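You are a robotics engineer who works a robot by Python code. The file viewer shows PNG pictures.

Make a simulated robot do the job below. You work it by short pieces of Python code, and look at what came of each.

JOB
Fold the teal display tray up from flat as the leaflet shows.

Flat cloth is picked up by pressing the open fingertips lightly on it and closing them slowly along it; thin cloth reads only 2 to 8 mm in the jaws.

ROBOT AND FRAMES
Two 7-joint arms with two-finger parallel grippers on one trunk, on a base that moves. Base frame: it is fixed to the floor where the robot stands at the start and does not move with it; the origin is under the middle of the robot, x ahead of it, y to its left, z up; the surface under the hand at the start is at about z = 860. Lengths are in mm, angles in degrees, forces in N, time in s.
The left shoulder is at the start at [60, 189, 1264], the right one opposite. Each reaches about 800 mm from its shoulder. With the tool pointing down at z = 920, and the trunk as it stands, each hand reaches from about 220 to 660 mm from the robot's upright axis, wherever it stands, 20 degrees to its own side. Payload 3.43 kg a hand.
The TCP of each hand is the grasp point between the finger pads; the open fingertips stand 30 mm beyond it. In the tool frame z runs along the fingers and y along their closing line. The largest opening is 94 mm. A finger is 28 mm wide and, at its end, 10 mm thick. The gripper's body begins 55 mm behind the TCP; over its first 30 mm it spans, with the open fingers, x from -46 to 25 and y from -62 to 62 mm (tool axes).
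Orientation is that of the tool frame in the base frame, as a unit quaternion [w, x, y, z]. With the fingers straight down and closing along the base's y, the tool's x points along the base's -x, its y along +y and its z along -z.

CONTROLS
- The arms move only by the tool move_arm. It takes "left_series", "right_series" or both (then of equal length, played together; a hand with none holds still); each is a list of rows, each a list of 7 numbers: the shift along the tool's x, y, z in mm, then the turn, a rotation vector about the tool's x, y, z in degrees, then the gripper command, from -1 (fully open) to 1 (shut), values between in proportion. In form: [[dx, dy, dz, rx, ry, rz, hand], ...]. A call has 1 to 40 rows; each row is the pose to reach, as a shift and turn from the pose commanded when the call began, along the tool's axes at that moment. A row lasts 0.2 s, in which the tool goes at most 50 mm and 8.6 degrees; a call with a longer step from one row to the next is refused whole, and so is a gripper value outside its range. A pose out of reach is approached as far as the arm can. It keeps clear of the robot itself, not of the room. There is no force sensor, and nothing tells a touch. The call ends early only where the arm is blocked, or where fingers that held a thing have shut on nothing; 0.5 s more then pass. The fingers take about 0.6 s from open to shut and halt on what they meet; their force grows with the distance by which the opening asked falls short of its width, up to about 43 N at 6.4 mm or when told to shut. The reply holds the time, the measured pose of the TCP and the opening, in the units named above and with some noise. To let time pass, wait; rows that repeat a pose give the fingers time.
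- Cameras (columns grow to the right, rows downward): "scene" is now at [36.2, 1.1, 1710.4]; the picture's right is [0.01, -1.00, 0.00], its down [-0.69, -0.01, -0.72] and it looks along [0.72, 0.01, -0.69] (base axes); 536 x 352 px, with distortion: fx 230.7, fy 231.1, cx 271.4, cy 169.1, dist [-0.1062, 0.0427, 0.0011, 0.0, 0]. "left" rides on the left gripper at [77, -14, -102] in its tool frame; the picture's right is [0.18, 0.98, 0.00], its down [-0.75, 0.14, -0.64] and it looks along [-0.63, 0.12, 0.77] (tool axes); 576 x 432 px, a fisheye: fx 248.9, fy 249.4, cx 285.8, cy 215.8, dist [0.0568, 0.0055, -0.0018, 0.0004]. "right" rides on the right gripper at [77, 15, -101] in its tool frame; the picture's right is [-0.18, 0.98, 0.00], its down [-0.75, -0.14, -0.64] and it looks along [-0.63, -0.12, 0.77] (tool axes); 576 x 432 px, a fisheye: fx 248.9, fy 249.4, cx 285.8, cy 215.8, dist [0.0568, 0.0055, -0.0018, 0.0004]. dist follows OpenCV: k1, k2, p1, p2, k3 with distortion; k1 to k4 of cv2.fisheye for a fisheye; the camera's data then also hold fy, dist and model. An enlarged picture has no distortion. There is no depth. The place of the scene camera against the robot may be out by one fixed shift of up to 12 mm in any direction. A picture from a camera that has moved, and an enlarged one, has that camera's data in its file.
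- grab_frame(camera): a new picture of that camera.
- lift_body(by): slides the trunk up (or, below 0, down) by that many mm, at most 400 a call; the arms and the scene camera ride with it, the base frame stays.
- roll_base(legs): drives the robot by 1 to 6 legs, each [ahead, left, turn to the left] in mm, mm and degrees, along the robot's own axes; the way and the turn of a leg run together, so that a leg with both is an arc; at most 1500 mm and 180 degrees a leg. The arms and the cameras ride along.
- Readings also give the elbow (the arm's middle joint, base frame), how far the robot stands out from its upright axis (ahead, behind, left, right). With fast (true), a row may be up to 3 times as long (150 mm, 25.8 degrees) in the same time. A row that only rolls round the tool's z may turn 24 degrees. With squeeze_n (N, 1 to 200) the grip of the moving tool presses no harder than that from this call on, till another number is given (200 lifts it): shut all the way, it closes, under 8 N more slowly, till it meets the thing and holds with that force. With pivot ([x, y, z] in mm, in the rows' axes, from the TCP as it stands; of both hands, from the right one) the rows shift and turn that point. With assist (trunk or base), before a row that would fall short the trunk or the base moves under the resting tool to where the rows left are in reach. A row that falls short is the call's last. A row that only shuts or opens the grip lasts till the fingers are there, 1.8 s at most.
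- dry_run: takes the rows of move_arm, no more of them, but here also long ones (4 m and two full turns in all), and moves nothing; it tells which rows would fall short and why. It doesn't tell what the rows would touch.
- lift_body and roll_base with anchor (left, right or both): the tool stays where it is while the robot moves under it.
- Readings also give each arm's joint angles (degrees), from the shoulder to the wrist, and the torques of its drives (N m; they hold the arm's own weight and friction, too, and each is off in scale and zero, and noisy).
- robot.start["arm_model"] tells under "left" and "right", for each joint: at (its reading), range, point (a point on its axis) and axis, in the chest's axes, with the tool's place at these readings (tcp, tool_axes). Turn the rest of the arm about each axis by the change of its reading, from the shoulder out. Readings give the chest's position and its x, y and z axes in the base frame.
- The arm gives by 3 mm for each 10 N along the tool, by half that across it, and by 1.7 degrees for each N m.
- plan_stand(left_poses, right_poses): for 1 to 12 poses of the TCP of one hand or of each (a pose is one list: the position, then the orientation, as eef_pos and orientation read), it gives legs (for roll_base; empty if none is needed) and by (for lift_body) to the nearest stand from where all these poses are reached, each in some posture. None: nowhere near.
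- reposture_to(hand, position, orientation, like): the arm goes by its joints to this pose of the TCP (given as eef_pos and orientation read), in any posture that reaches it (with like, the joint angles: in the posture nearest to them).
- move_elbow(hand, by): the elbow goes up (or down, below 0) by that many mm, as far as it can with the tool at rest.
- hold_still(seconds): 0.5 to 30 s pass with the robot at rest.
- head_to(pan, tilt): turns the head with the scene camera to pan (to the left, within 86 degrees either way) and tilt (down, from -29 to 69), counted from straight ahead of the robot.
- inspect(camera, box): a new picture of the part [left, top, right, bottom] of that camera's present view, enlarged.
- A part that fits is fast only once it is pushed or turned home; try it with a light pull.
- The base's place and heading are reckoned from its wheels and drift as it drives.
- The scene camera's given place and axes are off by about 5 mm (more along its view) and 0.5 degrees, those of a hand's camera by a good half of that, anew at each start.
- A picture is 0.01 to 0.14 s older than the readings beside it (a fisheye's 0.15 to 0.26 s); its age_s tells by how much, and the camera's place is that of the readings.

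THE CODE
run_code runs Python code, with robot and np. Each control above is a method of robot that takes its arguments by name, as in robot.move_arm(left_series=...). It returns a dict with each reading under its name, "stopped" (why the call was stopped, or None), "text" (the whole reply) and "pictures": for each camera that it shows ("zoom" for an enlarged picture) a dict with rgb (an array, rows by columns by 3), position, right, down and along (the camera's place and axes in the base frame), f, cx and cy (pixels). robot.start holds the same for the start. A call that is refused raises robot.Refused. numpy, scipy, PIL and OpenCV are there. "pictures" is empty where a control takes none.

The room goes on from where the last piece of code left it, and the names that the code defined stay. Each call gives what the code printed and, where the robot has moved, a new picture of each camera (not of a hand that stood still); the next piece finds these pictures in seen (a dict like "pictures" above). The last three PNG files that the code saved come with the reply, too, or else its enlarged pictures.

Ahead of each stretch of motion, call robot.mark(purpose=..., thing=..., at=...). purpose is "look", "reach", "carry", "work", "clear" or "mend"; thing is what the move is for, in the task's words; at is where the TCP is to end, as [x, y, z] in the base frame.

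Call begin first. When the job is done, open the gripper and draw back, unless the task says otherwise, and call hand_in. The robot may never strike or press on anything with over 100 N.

Request:
begin()

```text
The code runs in /workdir/runs/start0.
time_s: 0.0
left_eef_pos: [485.1, 224.3, 1066.9]
left_orientation: [0.0, 0.0, 1.0, 0.0]
left_finger_gap: 94.1
left_joint angles: [4.8, 33.6, 18.2, 90.9, 0.0, 37.3, -4.8]
left_joint torques: [0.13, -12.81, -13.1, -2.23, -0.17, -0.1, 0.02]
left_elbow: [293.6, 207.1, 1468.2]
right_eef_pos: [308.6, -164.3, 1106.4]
right_orientation: [-0.002, -0.001, 1.0, 0.0]
right_finger_gap: 94.1
right_joint angles: [-5.5, -1.6, 31.1, 125.8, 0.0, 24.6, 5.6]
right_joint torques: [0.16, -6.21, -5.18, -3.14, 0.02, 0.03, 0.05]
right_elbow: [164.2, -178.2, 1541.7]
trunk travel left (down, up): [-836.0, 154.0]
robot x, y, heading: [-1.7, 2.2, -0.1]
stands out: [532.0, 230.0, 286.0, 260.0]
chest position: [1.9, -0.0, 1263.1]
chest axes: [[1.0, 0.0, -0.0015], [0.0, 1.0, -0.0002], [0.0015, 0.0002, 1.0]]
head pan, tilt: [0.5, 43.5]
at 0 s; pictures: scene, right, left
```

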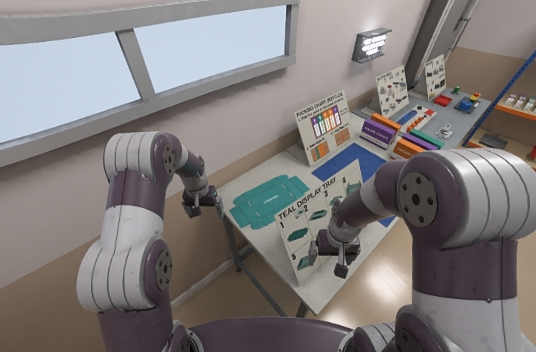

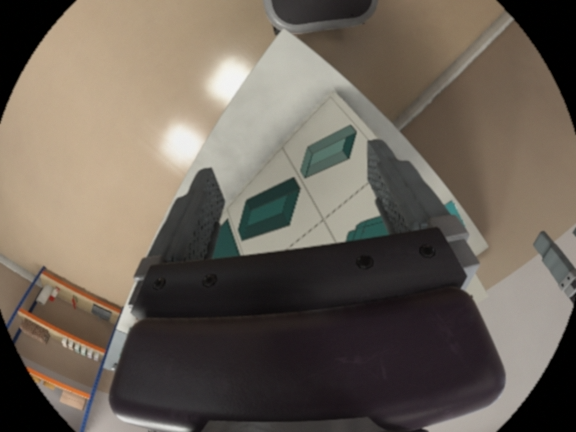

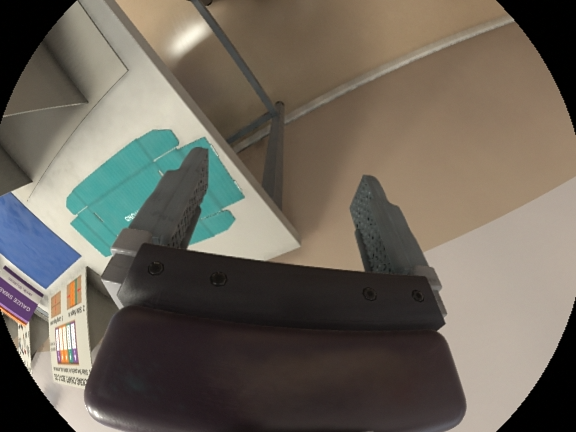

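```python
print(robot.start.keys())
print(robot.start['text'])
print(robot.start['arm_model'])
for k,p in robot.start['pictures'].items():
    print(k,{a:b for a,b in p.items() if a!='rgb'})
r=robot.inspect(camera='scene',box=[260,150,380,295])
r2=robot.inspect(camera='scene',box=[215,160,325,240])
r3=robot.inspect(camera='left',box=[50,110,260,280])
print(r['text'])
for k,p in r['pictures'].items():
    print(k,p['rgb'].shape,{a:b for a,b in p.items() if a!='rgb'})
```

```text
dict_keys(['stopped', 'text', 'time_s', 'left_eef_pos', 'left_orientation', 'left_finger_gap', 'left_joint angles', 'left_joint torques', 'left_elbow', 'right_eef_pos', 'right_orientation', 'right_finger_gap', 'right_joint angles', 'right_joint torques', 'right_elbow', 'trunk travel left (down, up)', 'robot x, y, heading', 'stands out', 'chest position', 'chest axes', 'head pan, tilt', 'pictures', 'arm_model'])
time_s: 0.0
left_eef_pos: [485.1, 224.3, 1066.9]
left_orientation: [0.0, 0.0, 1.0, 0.0]
left_finger_gap: 94.1
left_joint angles: [4.8, 33.6, 18.2, 90.9, 0.0, 37.3, -4.8]
left_joint torques: [0.13, -12.81, -13.1, -2.23, -0.17, -0.1, 0.02]
left_elbow: [293.6, 207.1, 1468.2]
right_eef_pos: [308.6, -164.3, 1106.4]
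right_orientation: [-0.002, -0.001, 1.0, 0.0]
right_finger_gap: 94.1
right_joint angles: [-5.5, -1.6, 31.1, 125.8, 0.0, 24.6, 5.6]
right_joint torques: [0.16, -6.21, -5.18, -3.14, 0.02, 0.03, 0.05]
right_elbow: [164.2, -178.2, 1541.7]
trunk travel left (down, up): [-836.0, 154.0]
robot x, y, heading: [-1.7, 2.2, -0.1]
stands out: [532.0, 230.0, 286.0, 260.0]
chest position: [1.9, -0.0, 1263.1]
chest axes: [[1.0, 0.0, -0.0015], [0.0, 1.0, -0.0002], [0.0015, 0.0002, 1.0]]
head pan, tilt: [0.5, 43.5]
{'left': {'at': [4.78, 33.6, 18.19, 90.88, 0.0, 37.31, -4.78], 'range': [[-129.0, 129.0], [-18.0, 155.0], [-26.0, 95.0], [2.0, 147.0], [-164.0, 164.0], [-115.0, 55.0], [-172.0, 172.0]], 'point': [[58.3, 188.6, -99.5], [58.2, 188.6, 0.5], [145.5, 195.9, 132.9], [291.1, 208.1, 204.1], [370.9, 214.8, 156.4], [482.3, 224.1, 10.3], [482.5, 224.1, -59.7]], 'axis': [[-0.0015, -0.0002, 1.0], [-0.0833, 0.9965, 0.0], [-0.0833, 0.9965, 0.0], [-0.0833, 0.9965, 0.0], [-0.6056, -0.0507, 0.7942], [-0.0833, 0.9965, 0.0], [-0.002, -0.0002, 1.0]], 'slides': [False, False, False, False, False, False, False], 'tcp': [482.7, 224.1, -194.7], 'tool_axes': [[-1.0, 0.0, -0.002], [0.0, 1.0, 0.0002], [0.002, 0.0002, -1.0]]}, 'right': {'at': [-5.55, -1.56, 31.08, 125.82, -0.03, 24.63, 5.58], 'range': [[-129.0, 129.0], [-18.0, 155.0], [-26.0, 95.0], [2.0, 147.0], [-164.0, 164.0], [-115.0, 55.0], [-172.0, 172.0]], 'point': [[58.3, -189.0, -99.5], [58.2, -189.0, 0.5], [53.6, -189.5, 159.2], [161.3, -179.0, 280.4], [228.7, -172.5, 216.3], [305.4, -165.0, 49.3], [305.5, -165.0, -20.7]], 'axis': [[0.0015, 0.0002, -1.0], [-0.0967, 0.9953, 0.0], [-0.0967, 0.9953, 0.0], [-0.0967, 0.9953, 0.0], [0.4167, 0.0405, -0.9082], [-0.0972, 0.9953, -0.0002], [0.002, 0.0, -1.0]], 'slides': [False, False, False, False, False,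 False, False], 'tcp': [305.8, -165.0, -155.7], 'tool_axes': [[-1.0, 0.0, -0.002], [0.0, 1.0, 0.0], [0.002, 0.0, -1.0]]}}
scene {'position': array([3.6200e+01, 1.1000e+00, 1.7104e+03]), 'right': array([ 8.8e-03, -1.0e+00,  2.0e-04]), 'down': array([-0.6898, -0.0062, -0.724 ]), 'along': array([ 0.724 ,  0.0062, -0.6898]), 'f': 230.7, 'cx': 271.4, 'cy': 169.1, 'fy': 231.1, 'dist': array([-0.1062,  0.0427,  0.0011,  0.    ,  0.    ]), 'model': 'radial', 'age_s': 0.049}
right {'position': array([ 230.9, -150.1, 1207. ]), 'right': array([1.838e-01, 9.830e-01, 5.000e-04]), 'down': array([ 0.7536, -0.1412,  0.642 ]), 'along': array([ 0.631 , -0.1177, -0.7667]), 'f': 248.9, 'cx': 285.8, 'cy': 215.8, 'fy': 249.4, 'dist': array([ 0.0568,  0.0055, -0.0018,  0.0004]), 'model': 'fisheye', 'age_s': 0.193}
left {'position': array([ 408.6,  209.7, 1168.3]), 'right': array([-1.845e-01,  9.828e-01, -5.000e-04]), 'down': array([0.7533, 0.1417, 0.6423]), 'along': array([ 0.6313,  0.118 , -0.7665]), 'f': 248.9, 'cx': 285.8, 'cy': 215.8, 'fy': 249.4, 'dist': array([ 0.0568,  0.0055, -0.0018,  0.0004]), 'model': 'fisheye', 'age_s': 0.26}
2.32 times; it has an f, cx and cy of its own
zoom (351, 536, 3) {'position': array([3.6200e+01, 1.1000e+00, 1.7104e+03]), 'right': array([ 8.8e-03, -1.0e+00,  2.0e-04]), 'down': array([-0.6898, -0.0062, -0.724 ]), 'along': array([ 0.724 ,  0.0062, -0.6898]), 'f': 535.8, 'cx': 149.5, 'cy': 45.4, 'age_s': 0.049}
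at 0 s; pictures: 002_zoom.png, 003_zoom.png, 004_zoom.png
```

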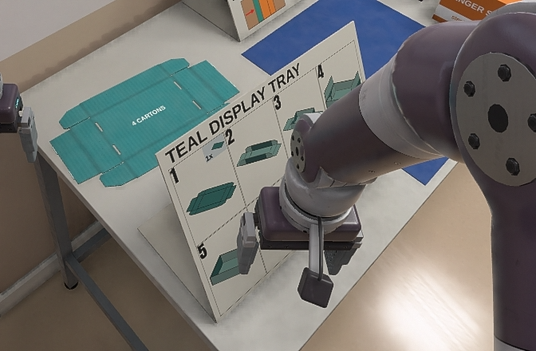

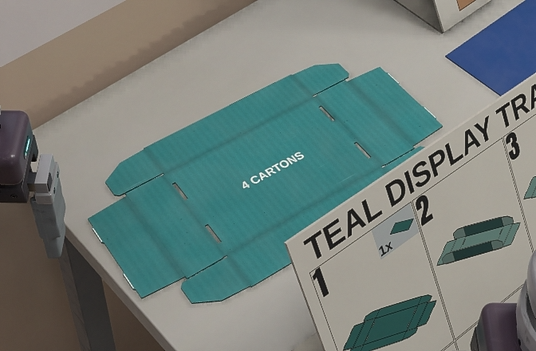

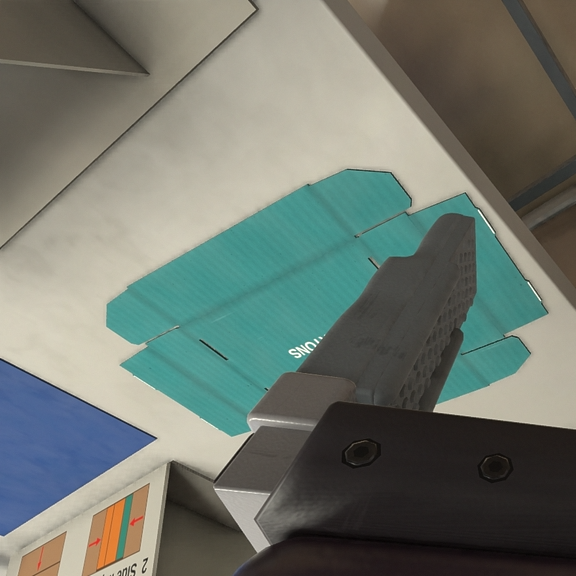

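```python
r=robot.inspect(camera='scene',box=[272,185,338,245])
r2=robot.inspect(camera='scene',box=[310,160,376,215])
r3=robot.inspect(camera='right',box=[200,85,410,270])
```

```text
at 0 s; pictures: 005_zoom.png, 006_zoom.png, 007_zoom.png
```

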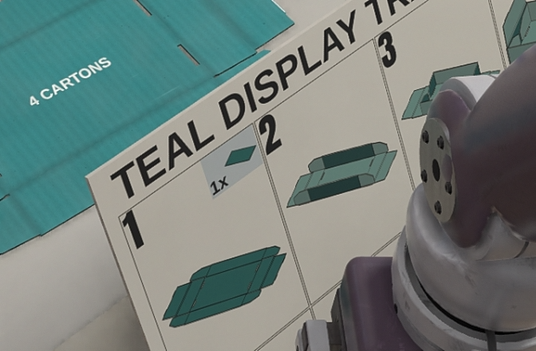

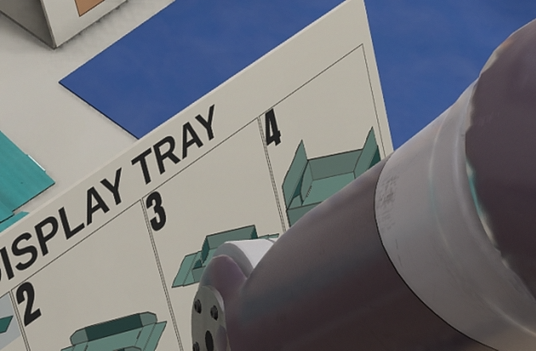

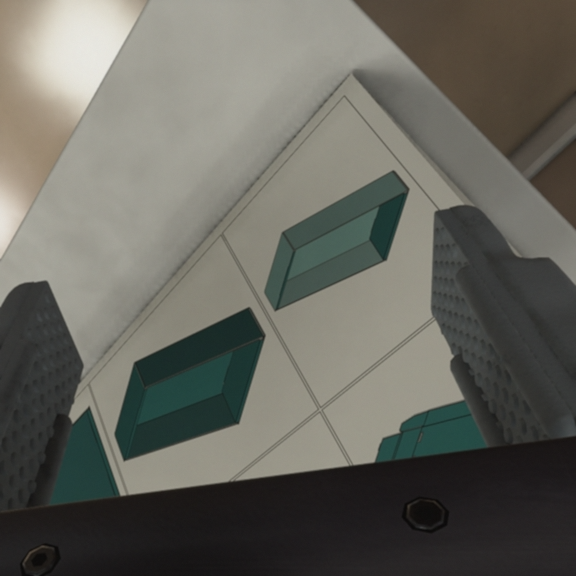

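```python
import cv2
from PIL import Image
from scipy.spatial.transform import Rotation as Rot
np.set_printoptions(precision=1,suppress=True,linewidth=160)
def ray(p,u,v):
    f=p['f'];fy=p.get('fy',f)
    K=np.array([[f,0,p['cx']],[0,fy,p['cy']],[0,0,1.]])
    pt=np.array([[[u,v]]],float)
    if p.get('model')=='fisheye':
        x,y=cv2.fisheye.undistortPoints(pt,K,np.array(p['dist'],float))[0,0]
    elif 'dist' in p:
        x,y=cv2.undistortPointsIter(pt,K,np.array(p['dist'],float),None,None,(3,100,1e-9))[0,0]
    else:
        x,y=(u-p['cx'])/f,(v-p['cy'])/fy
    d=x*np.array(p['right'])+y*np.array(p['down'])+np.array(p['along'])
    return np.array(p['position'],float),d/np.linalg.norm(d)
def onz(p,u,v,z=860):
    o,d=ray(p,u,v);return o+d*(z-o[2])/d[2]
def proj(p,P):
    P=np.atleast_2d(np.array(P,float))-np.array(p['position'])
    X=P@np.array(p['right']);Y=P@np.array(p['down']);Z=P@np.array(p['along'])
    f=p['f'];fy=p.get('fy',f)
    if p.get('model')=='fisheye':
        r=np.hypot(X,Y);th=np.arctan2(r,Z);k=p['dist']
        td=th*(1+k[0]*th**2+k[1]*th**4+k[2]*th**6+k[3]*th**8)
        x=X/np.maximum(r,1e-9)*td;y=Y/np.maximum(r,1e-9)*td
    else:
        x=X/Z;y=Y/Z
        if 'dist' in p:
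            k1,k2,p1,p2,k3=p['dist'];r2=x*x+y*y;c=1+k1*r2+k2*r2**2+k3*r2**3
            x,y=x*c+2*p1*x*y+p2*(r2+2*x*x),y*c+p1*(r2+2*y*y)+2*p2*x*y
    return np.stack([x*f+p['cx'],y*fy+p['cy']],1)
def tri(rs):
    A=np.zeros((3,3));b=np.zeros(3)
    for o,d in rs:
        M=np.eye(3)-np.outer(d,d);A+=M;b+=M@o
    P=np.linalg.solve(A,b)
    return P,[np.linalg.norm(np.cross(P-o,d)) for o,d in rs]
def ortho(p,c,ang,w,h,s=2,z=860):
    a=np.radians(ang);ex=np.array([np.cos(a),np.sin(a),0]);ey=np.array([-np.sin(a),np.cos(a),0])
    W,H=int(w*s),int(h*s)
    U,V=np.meshgrid((np.arange(W)-W/2)/s,(H/2-np.arange(H))/s)
    P=np.array([c[0],c[1],z])+U.reshape(-1,1)*ex+V.reshape(-1,1)*ey
    q=proj(p,P).astype(np.float32).reshape(H,W,2)
    return cv2.remap(p['rgb'],q[...,0],q[...,1],cv2.INTER_CUBIC)
def save(a,n): Image.fromarray(a).save(n)
S0=robot.start['pictures']
zs=robot.inspect(camera='scene',box=[222,168,314,232])['pictures']['zoom']
zl=robot.inspect(camera='left',box=[50,110,260,280])['pictures']['zoom']
o=ortho(S0['scene'],[500,-200],-90,2000,1600,0.5)
save(o,'top.png')
save(cv2.resize(zs['rgb'],None,fx=2,fy=2,interpolation=cv2.INTER_CUBIC),'zs.png')
save(cv2.resize(zl['rgb'],None,fx=2,fy=2,interpolation=cv2.INTER_CUBIC),'zl.png')
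for uv in [(316,315),(218,188),(296,144),(393,228)]: print(onz(S0['scene'],*uv))
```

```text
[ 235.4 -144.2  860. ]
[791.1 271.9 860. ]
[1149.9 -138.2  860. ]
[ 565.1 -520.9  860. ]
at 0 s; pictures: top.png, zs.png, zl.png
```

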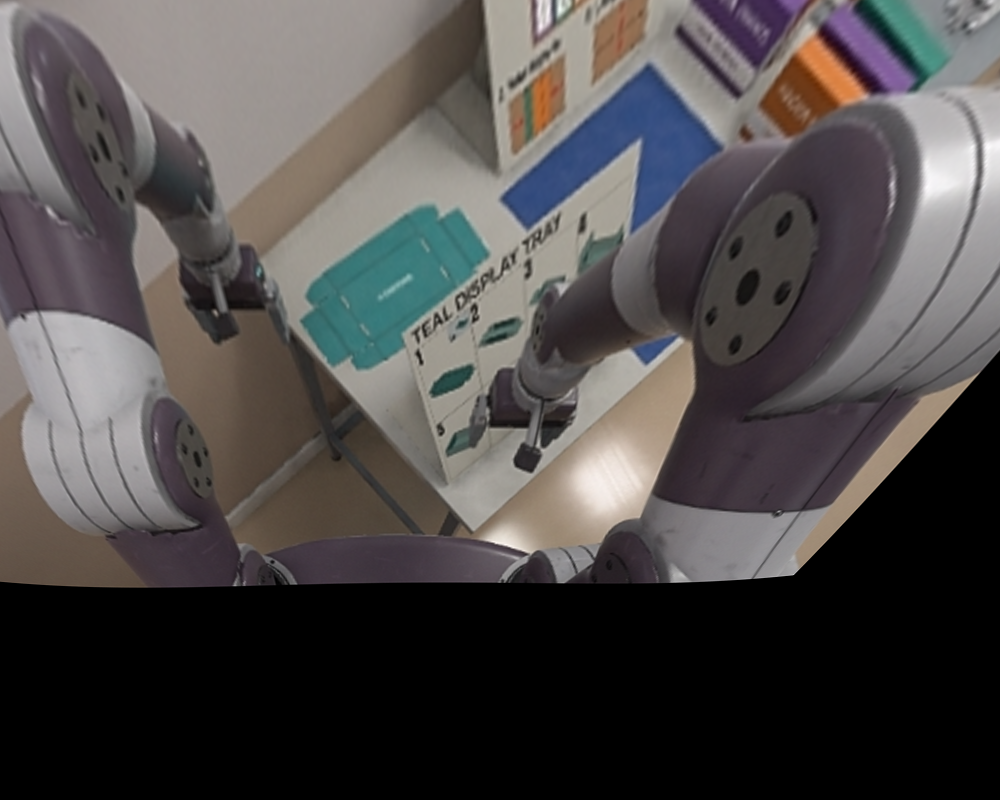

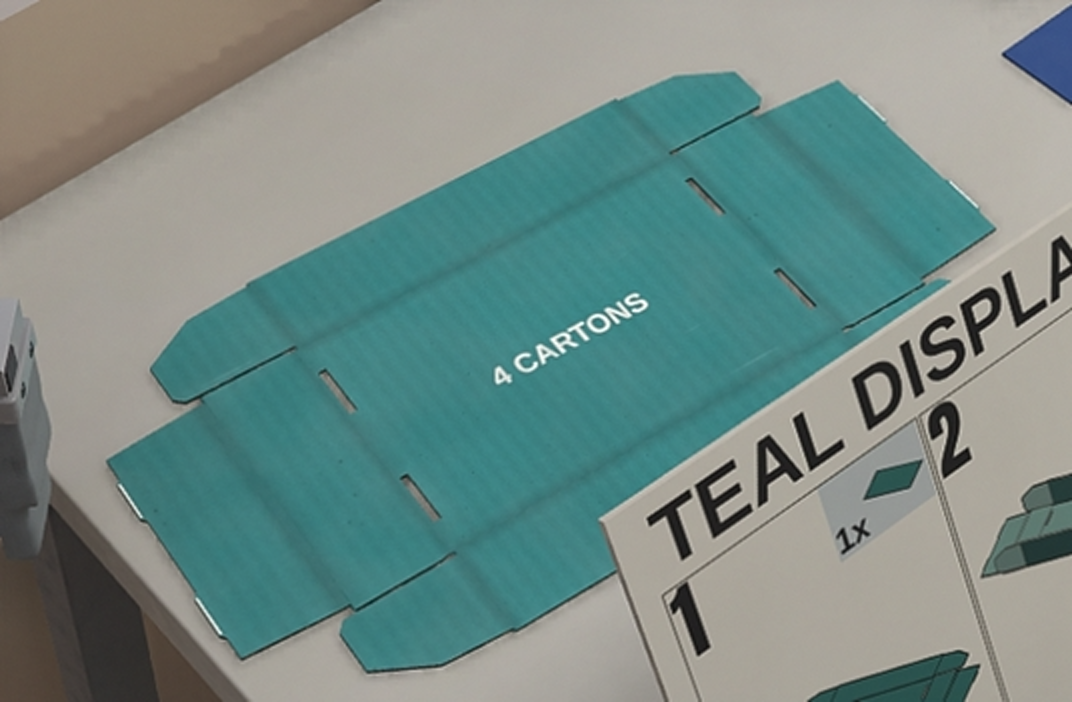

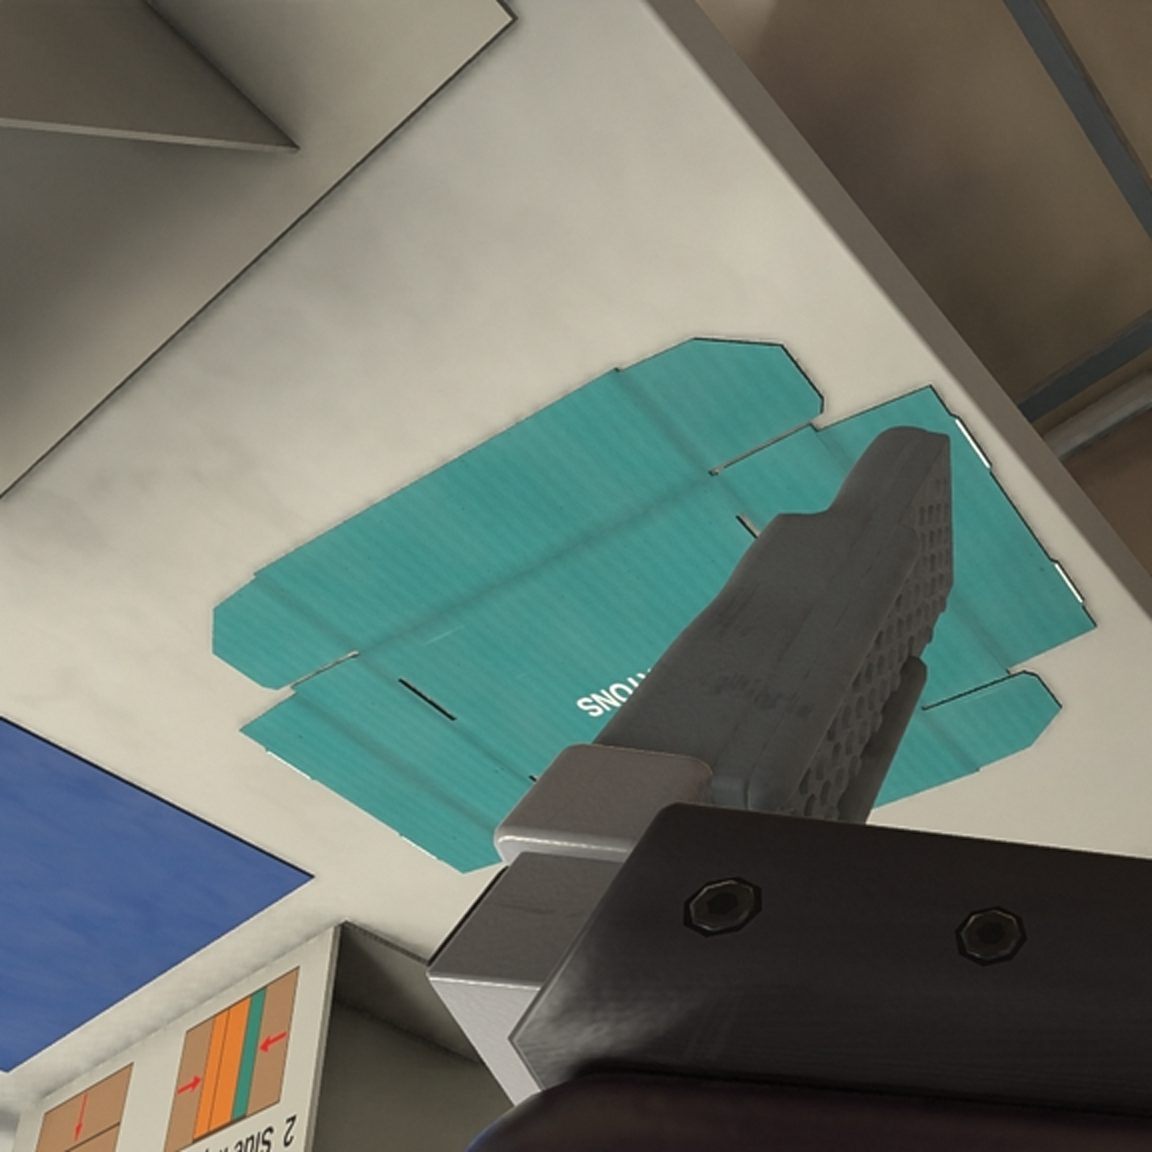

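```python
h=lambda u,v:((u-0.5)/2,(v-0.5)/2)
pairs={'flapLn':((243,658),(931,387)),'flapLf':((107,463),(1096,626)),'cornLn':((455,553),(713,473)),'cornLf':((296,348),(924,709)),'cornRn':((845,328),(358,654)),'flapRn':((995,230),(240,731)),'flapRf':((838,82),(464,872)),'mat':((1003,54),(314,878))}
for k,(a,b) in pairs.items():
    print(k,tri([ray(zs,*h(*a)),ray(zl,*h(*b))]),onz(zs,*h(*a),862),onz(zl,*h(*b),862))
print('table edge',onz(zl,*h(645,0)),onz(zl,*h(1150,615)),onz(S0['left'],301,245), onz(zs,*h(0,222)),onz(zs,*h(380,0)))
print('stand base',onz(zl,*h(515,19)),onz(zl,*h(0,497)),onz(zl,*h(297,148)))
print('chart',onz(zl,*h(343,924)),onz(zl,*h(430,958)))
print('table corner',onz(S0['right'],283,29))
```

```text
flapLn (array([540.2, 130.7, 889.7]), [np.float64(5.772675975586388), np.float64(5.772675975586469)]) [563.9 133.5 862. ] [546.8 125.7 862. ]
flapLf (array([624. , 191. , 891.9]), [np.float64(7.652977591040369), np.float64(7.65297759104064)]) [655.3 199.3 862. ] [636.7 189.  862. ]
cornLn (array([592. ,  53. , 879.3]), [np.float64(7.3321183182709895), np.float64(7.33211831827105)]) [612.6  53.6 862. ] [594.   46.7 862. ]
cornLf (array([695.2, 121.9, 875. ]), [np.float64(8.542417499062543), np.float64(8.54241749906222)]) [716.3 126.6 862. ] [696.1 117.7 862. ]
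cornRn (array([ 711. , -109.9,  871.5]), [np.float64(8.380909705517583), np.float64(8.380909705517446)]) [ 729.5 -110.7  862. ] [ 708.7 -115.6  862. ]
flapRn (array([ 768.7, -180.8,  870.4]), [np.float64(7.974507273852085), np.float64(7.974507273852377)]) [ 786.6 -182.2  862. ] [ 766.8 -186.9  862. ]
flapRf (array([ 861.7, -119.2,  868.2]), [np.float64(9.15339218252379), np.float64(9.153392182523945)]) [ 880.  -117.8  862. ] [ 855.9 -122.7  862. ]
mat (array([ 881.8, -198.9,  867.8]), [np.float64(8.90287537918855), np.float64(8.902875379188403)]) [ 899.8 -198.8  862. ] [ 875.8 -202.   862. ]
table edge [453.4  53.1 860. ] [628.5 210.1 860. ] [724.8 296.7 860. ] [789.2 267.4 860. ] [937.2 104.8 860. ]
stand base [464.2  17.5 860. ] [ 654.5 -217.3  860. ] [508.9 -55.1 860. ]
chart [ 920.3 -207.3  860. ] [ 946.8 -172.   860. ]
table corner [ 220.3 -151.5  860. ]
at 0 s; pictures: none, as the robot has not moved
```

```python
def grid(img,s,step=10):
    img=img.copy();H,W=img.shape[:2]
    ov=img.copy()
    for i in range(-int(W/2/s/step),int(W/2/s/step)+1):
        x=int(round(W/2+i*step*s));cv2.line(ov,(x,0),(x,H),(255,255,0) if i%5==0 else (255,255,255),1)
        if i%5==0: cv2.putText(img,str(i*step),(x+2,14),0,0.5,(255,0,0),1);cv2.putText(ov,str(i*step),(x+2,14),0,0.5,(255,0,0),1)
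    for i in range(-int(H/2/s/step),int(H/2/s/step)+1):
        y=int(round(H/2-i*step*s));cv2.line(ov,(0,y),(W,y),(255,255,0) if i%5==0 else (255,255,255),1)
        if i%5==0: cv2.putText(img,str(i*step),(2,y-2),0,0.5,(255,0,0),1);cv2.putText(ov,str(i*step),(2,y-2),0,0.5,(255,0,0),1)
    return cv2.addWeighted(img,0.78,ov,0.22,0)
save(grid(ortho(zl,[702,1],-54.7,440,280,3,862),3),'a.png')
save(grid(ortho(zs,[723,8],-54.7,440,280,3,862),3),'b.png')
```

```text
at 0 s; pictures: a.png, b.png
```

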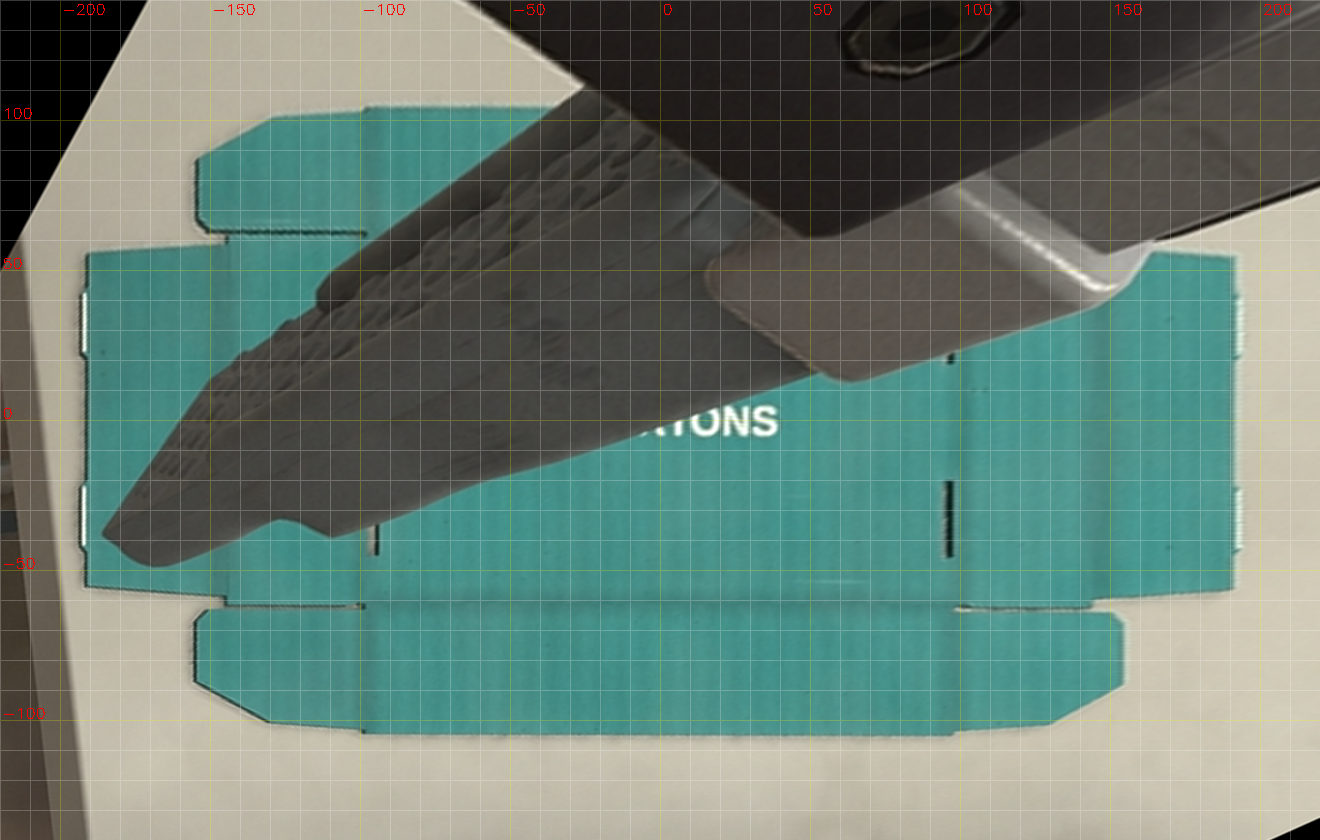

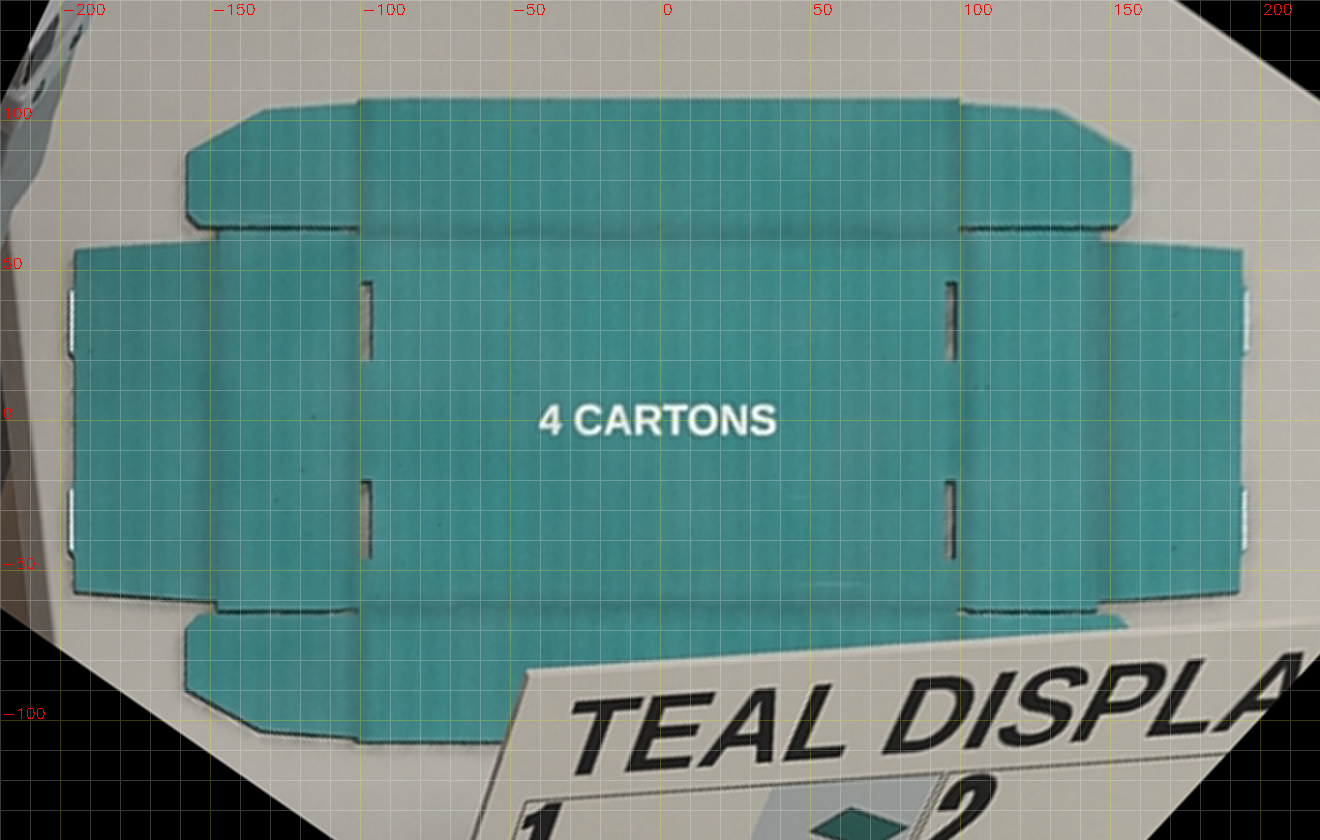

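```python
T0=np.array([220.3,-151.5,0]);aT=np.radians(-48.4)
TU=np.array([np.cos(aT),np.sin(aT),0]);TV=np.array([-np.sin(aT),np.cos(aT),0])
def toT(P): 
    d=np.array(P,float)-T0;return np.array([d@TU,d@TV,d[2]])
def frT(u,v,z): return T0+u*TU+v*TV+np.array([0,0,z])
L=S0['left']
for uv in [(286,116),(350,81),(430,47),(505,18)]: print('skirt',toT(onz(L,*uv,0)))
print('leg foot',toT(onz(L,280,103,0)))
for uv in [(175,300),(232,262)]: print('skirt s',toT(onz(S0['scene'],*uv,0)))
print('foot s',toT(onz(S0['scene'],238,271,0)))
print('robot',toT([0,0,0]),'blank',toT([702,1,860]))
a=robot.inspect(camera='right',box=[510,215,576,310])
b=robot.inspect(camera='left',box=[330,160,450,290])
c=robot.inspect(camera='scene',box=[170,160,245,225])
```

```text
skirt [ 41.2 691.5   0. ]
skirt [-298.7  688.    -0. ]
skirt [-719.2  699.     0. ]
skirt [-1193.2   696.      0. ]
leg foot [ 32.2 622.5   0. ]
skirt s [-422.1  766.8    0. ]
skirt s [ 40. 739.   0.]
foot s [ 34.2 652.    0. ]
robot [-259.6  -64.2    0. ] blank [205.8 461.5 860. ]
at 0 s; pictures: 010_zoom.png, 011_zoom.png, 012_zoom.png
```

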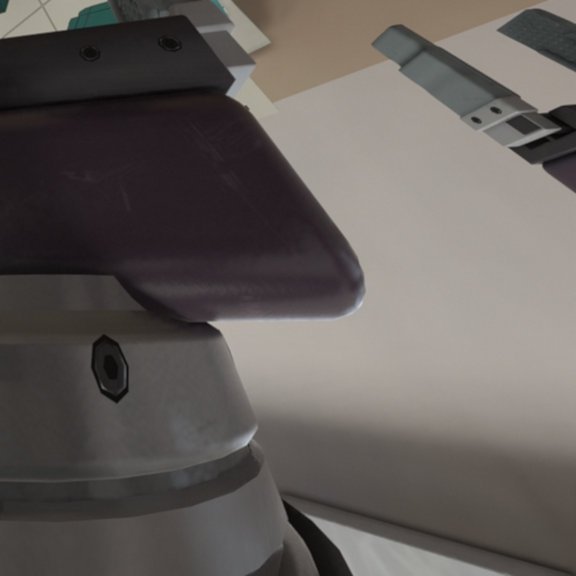

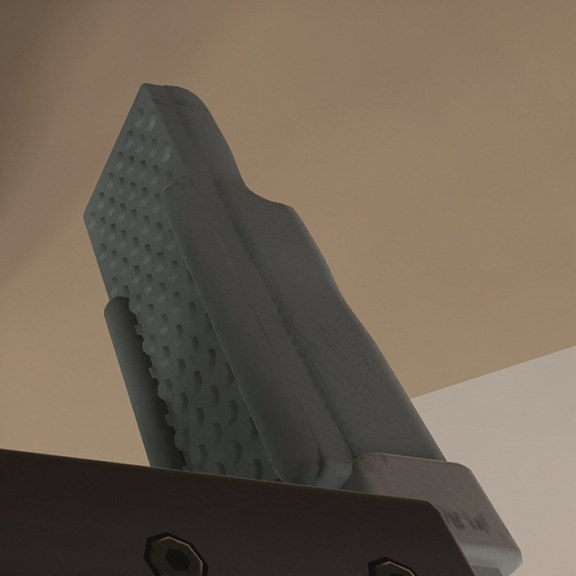

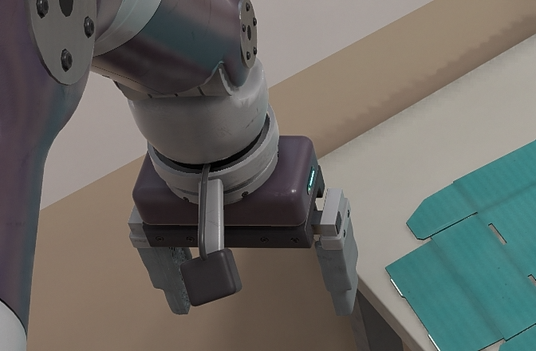

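```python
def Rq(q): return Rot.from_quat([q[1],q[2],q[3],q[0]]).as_matrix()
def qR(R):
    q=Rot.from_matrix(R).as_quat();return [q[3],q[0],q[1],q[2]]
st=robot.start
pl=np.array(st['left_eef_pos']);Rl=Rq(st['left_orientation'])
zb=b['pictures']['zoom']
def toolray(p,u,v,pos,R):
    o,d=ray(p,u,v);return R.T@(o-pos),R.T@d
for uv in [(143,84),(85,217),(108,300),(150,467),(165,188),(170,90)]:
    o,d=toolray(zb,*uv,pl,Rl);print(uv,o+d*(47-o[1])/d[1])
for uv in [(143,84),(165,86),(185,90),(200,100),(225,145),(247,190),(292,208),(345,303),(445,460)]:
    o,d=toolray(zb,*uv,pl,Rl);print(uv,o+d*(8-o[0])/d[0],o+d*(14-o[0])/d[0])
# leaflet
for k,(s_,l_) in {'topL':((275.5,214),None)}.items(): pass
print(toT(onz(S0['scene'],299,285)),toT(onz(S0['right'],335,92)))
o,d=ray(S0['scene'],275.5,214)
for z in (1050,1075,1100,1125,1150): print(z,toT(o+d*(z-o[2])/d[2]),toT(onz(S0['scene'],358.5,158.5,z)))
a=robot.inspect(camera='left',box=[0,0,220,220])
a=robot.inspect(camera='right',box=[220,0,420,100])
```

```text
(143, 84) [10.2 47.  29.6]
(85, 217) [-16.4  47.   28.9]
(108, 300) [-17.4  47.    8.8]
(150, 467) [-20.   47.  -21.7]
(165, 188) [ 5.1 47.   8.8]
(170, 90) [14.6 47.  20.5]
(143, 84) [ 8.  49.  33.9] [14.  43.4 22. ]
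(165, 86) [ 8.  53.  34.5] [14.  47.1 22.6]
(185, 90) [ 8.  56.4 34.3] [14.  50.2 22.4]
(200, 100) [ 8.  58.2 31.7] [14.  51.8 20.1]
(225, 145) [ 8.  58.2 18.7] [14.  51.8  8.2]
(247, 190) [ 8.  57.7  7.1] [14.  51.3 -2.4]
(292, 208) [ 8.  63.5  4.4] [14.  56.6 -4.9]
(345, 303) [  8.   62.9 -15.2] [ 14.   56.1 -22.7]
(445, 460) [  8.   63.7 -39.1] [ 14.   56.8 -44.6]
[ 32.3 121.8 860. ] [ 21.2 105.5 860. ]
1050 [  82.4  307.3 1050. ] [ 555.2  283.7 1050. ]
1075 [  70.4  294.3 1075. ] [ 525.2  271.6 1075. ]
1100 [  58.3  281.3 1100. ] [ 495.2  259.5 1100. ]
1125 [  46.2  268.3 1125. ] [ 465.3  247.3 1125. ]
1150 [  34.2  255.3 1150. ] [ 435.3  235.2 1150. ]
at 0 s; pictures: 013_zoom.png, 014_zoom.png
```

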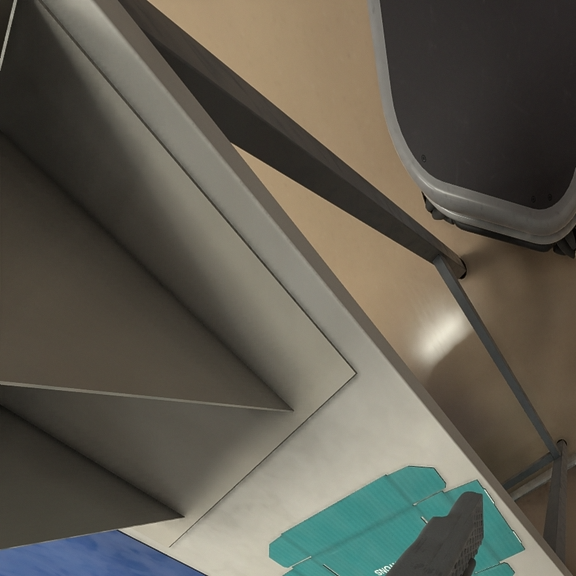

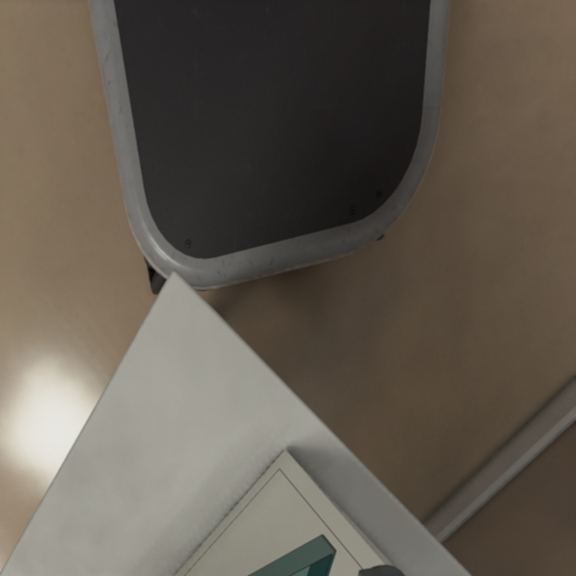

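```python
from scipy.spatial.transform import Slerp
R_=S0['right'];zb2=a['pictures']['zoom']
for z in (150,250,350):
    print(z,[onz(zb2,*uv,z)[:2] for uv in [(92,5),(125,210),(150,262),(205,290),(350,255),(410,205),(440,120),(448,5)]])
# window sill on wall plane V=690
for uv in [(0,166),(150,120),(297,64),(0,150)]:
    o,d=ray(S0['scene'],*uv);t=(690-toT(o)[1])/(d@TV);print('sill',toT(o+t*d))
AM=robot.start['arm_model']
def fk(hand,q):
    m=AM[hand];pts=[np.array(p,float) for p in m['point']];ax=[np.array(p,float) for p in m['axis']]
    R=np.eye(3);t=np.zeros(3);P=[]
    for i in range(7):
        P.append(R@pts[i]+t)
        Ri=Rot.from_rotvec(ax[i]/np.linalg.norm(ax[i])*np.radians(q[i]-m['at'][i])).as_matrix()
        t=t+R@(pts[i]-Ri@pts[i]);R=R@Ri
    return R@np.array(m['tcp'])+t,R@np.array(m['tool_axes']).T,P
def Rz(a): return Rot.from_euler('z',a,degrees=True).as_matrix()
def Rax(ax,a): return Rot.from_rotvec(np.array(ax,float)/np.linalg.norm(ax)*np.radians(a)).as_matrix()
RD=np.diag([-1.,1,-1])
CMD={}
def sync(r,hands=('left','right')):
    for h_ in hands:
        g=CMD[h_][2] if h_ in CMD else -1
        CMD[h_]=(np.array(r[h_+'_eef_pos'],float),Rq(r[h_+'_orientation']),g)
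sync(robot.start)
def gcmd(gap): return float(np.clip(1-2*gap/94.,-1,1))
def rows_of(hand,poses):
    p0,R0,_=CMD[hand]
    return [[*map(float,R0.T@(p-p0)),*map(float,Rot.from_matrix(R0.T@R).as_rotvec(degrees=True)),float(g)] for p,R,g in poses]
def lerp(A,B,t):
    return (A[0]+(B[0]-A[0])*t, A[1]@Rot.from_rotvec(Rot.from_matrix(A[1].T@B[1]).as_rotvec()*t).as_matrix(), A[2]+(B[2]-A[2])*t)
def seg(A,B,v=35,w=8,n=None):
    if n is None:
        n=max(1,int(np.ceil(max(np.linalg.norm(B[0]-A[0])/v,np.degrees(Rot.from_matrix(A[1].T@B[1]).magnitude())/w)-1e-6)))
    return [lerp(A,B,(i+1)/n) for i in range(n)]
for tgt in [(300,-150,1240),(320,-60,1240),(250,-200,1240)]:
    r=robot.dry_run(right_series=rows_of('right',[(np.array(tgt,float),RD,-1)]));print(tgt,r['text'])
```

```text
150 [array([ -59.3, -202.7]), array([ 119.3, -207.1]), array([ 179.8, -183.9]), array([ 226.6, -107.4]), array([227.2, 111.6]), array([189.2, 194.7]), array([114.1, 226.2]), array([ 20.3, 223.5])]
250 [array([ -31.9, -197.7]), array([ 129.8, -201.7]), array([ 184.6, -180.7]), array([ 227. , -111.5]), array([227.5,  86.8]), array([193.2, 162. ]), array([125.2, 190.6]), array([ 40.2, 188.2])]
350 [array([  -4.4, -192.7]), array([ 140.4, -196.3]), array([ 189.5, -177.5]), array([ 227.4, -115.5]), array([227.9,  62.1]), array([197.1, 129.4]), array([136.2, 155. ]), array([ 60.2, 152.8])]
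sill [-479.5  690.  1352.8]
sill [-117.8  690.  1331.4]
sill [ 550.9  690.  1351.3]
sill [-455.8  690.  1389.9]
(300, -150, 1240) every row is in reach
(320, -60, 1240) every row is in reach
(250, -200, 1240) every row is in reach
at 0 s; pictures: scene
```

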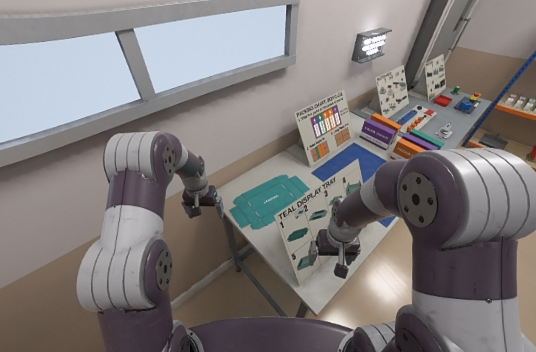

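```python
LAST={}
def go(left=None,right=None,**kw):
    global LAST
    ser={k:list(v) for k,v in (('left',left),('right',right)) if v}
    n=max(len(v) for v in ser.values())
    for k in ser: ser[k]+= [ser[k][-1]]*(n-len(ser[k]))
    for i in range(0,n,40):
        r=robot.move_arm(**{k+'_series':rows_of(k,v[i:i+40]) for k,v in ser.items()},**kw)
        for k,v in ser.items(): CMD[k]=v[i:i+40][-1]
        LAST=r
        if r['stopped']:
            print('STOPPED',r['text']);sync(r,list(ser));return r
    for k in ('left','right'):
        e=np.array(r[k+'_eef_pos'])-CMD[k][0];er=Rot.from_matrix(Rq(r[k+'_orientation'])@CMD[k][1].T).as_rotvec(degrees=True)
        print(k,r[k+'_eef_pos'],'err',e,er,'gap',r[k+'_finger_gap'],'q',r[k+'_joint angles'],'tau',r[k+'_joint torques'])
    print('t',r['time_s'],'chest',r['chest position'])
    return r
tg=(np.array([320,-175,1245.]),Rax([0,1,0],-15)@RD,-1)
robot.mark(purpose='clear',thing='leaflet',at=list(tg[0]))
r=go(right=seg(CMD['right'],tg,30))
print(r['text'])
```

```text
left [485.2, 224.4, 1066.9] err [0.1 0.1 0. ] [0. 0. 0.] gap 94.1 q [4.8, 34.1, 18.3, 90.6, 0.0, 37.1, -4.8] tau [-0.02, -13.28, -12.96, -2.19, -0.19, -0.19, 0.02]
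right [319.1, -176.3, 1245.0] err [-0.9 -1.3  0. ] [-0.  -0.4  0. ] gap 94.1 q [-3.6, -19.0, 13.0, 132.8, -1.5, 37.7, 4.6] tau [-0.06, -3.13, -4.42, -5.61, -0.07, -0.22, 0.05]
t 1.5 chest [0.4, 0.4, 1265.3]
time_s: 1.5
left_eef_pos: [485.2, 224.4, 1066.9]
left_orientation: [0.0, 0.0, 1.0, 0.0]
left_finger_gap: 94.1
left_joint angles: [4.8, 34.1, 18.3, 90.6, 0.0, 37.1, -4.8]
left_joint torques: [-0.02, -13.28, -12.96, -2.19, -0.19, -0.19, 0.02]
left_elbow: [295.5, 209.6, 1468.6]
right_eef_pos: [319.1, -176.3, 1245.0]
right_orientation: [0.134, 0.0, 0.991, 0.0]
right_finger_gap: 94.1
right_joint angles: [-3.6, -19.0, 13.0, 132.8, -1.5, 37.7, 4.6]
right_joint torques: [-0.06, -3.13, -4.42, -5.61, -0.07, -0.22, 0.05]
right_elbow: [27.9, -190.9, 1579.5]
right joints allow a turn about the tool's z of: [160.0, -170.0]
trunk travel left (down, up): [-836.0, 154.0]
robot x, y, heading: [-1.7, 2.2, -0.1]
stands out: [532.0, 230.0, 287.0, 258.0]
chest position: [0.4, 0.4, 1265.3]
chest axes: [[1.0, 0.0, -0.0009], [0.0, 1.0, -0.0001], [0.0009, 0.0001, 1.0]]
head pan, tilt: [0.5, 43.5]
at 2 s; pictures: scene, right
```

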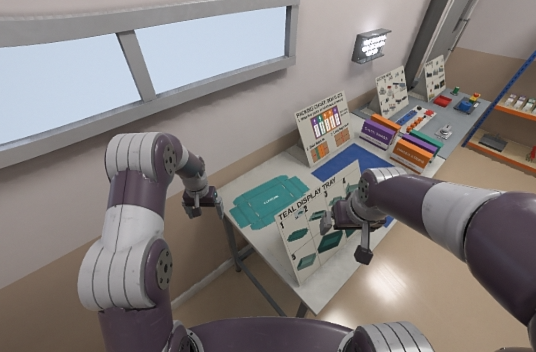

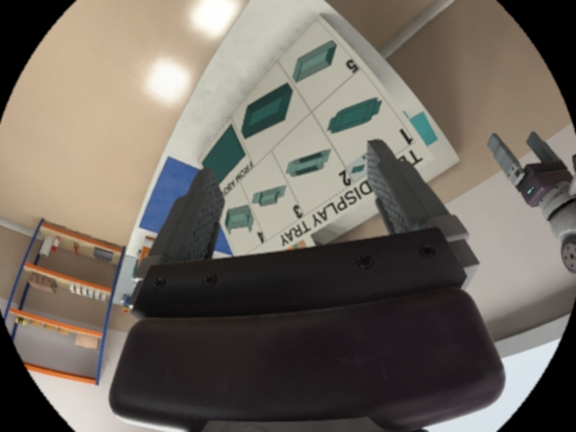

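```python
z1=robot.inspect(camera='right',box=[180,10,440,270])['pictures']['zoom']
z2=robot.inspect(camera='right',box=[195,115,340,260])['pictures']['zoom']
z3=robot.inspect(camera='scene',box=[280,215,375,290])['pictures']['zoom']
def rot(img,a,s=1.6):
    H,W=img.shape[:2];M=cv2.getRotationMatrix2D((W/2,H/2),a,s);M[:,2]+=(550-W/2,550-H/2)
    return cv2.warpAffine(img,M,(1100,1100),flags=cv2.INTER_CUBIC)
save(rot(z1['rgb'],145),'a.png');save(rot(z2['rgb'],145),'b.png');save(cv2.resize(z3['rgb'],None,fx=2,fy=2,interpolation=cv2.INTER_CUBIC),'c.png')
```

```text
at 2 s; pictures: a.png, b.png, c.png
```

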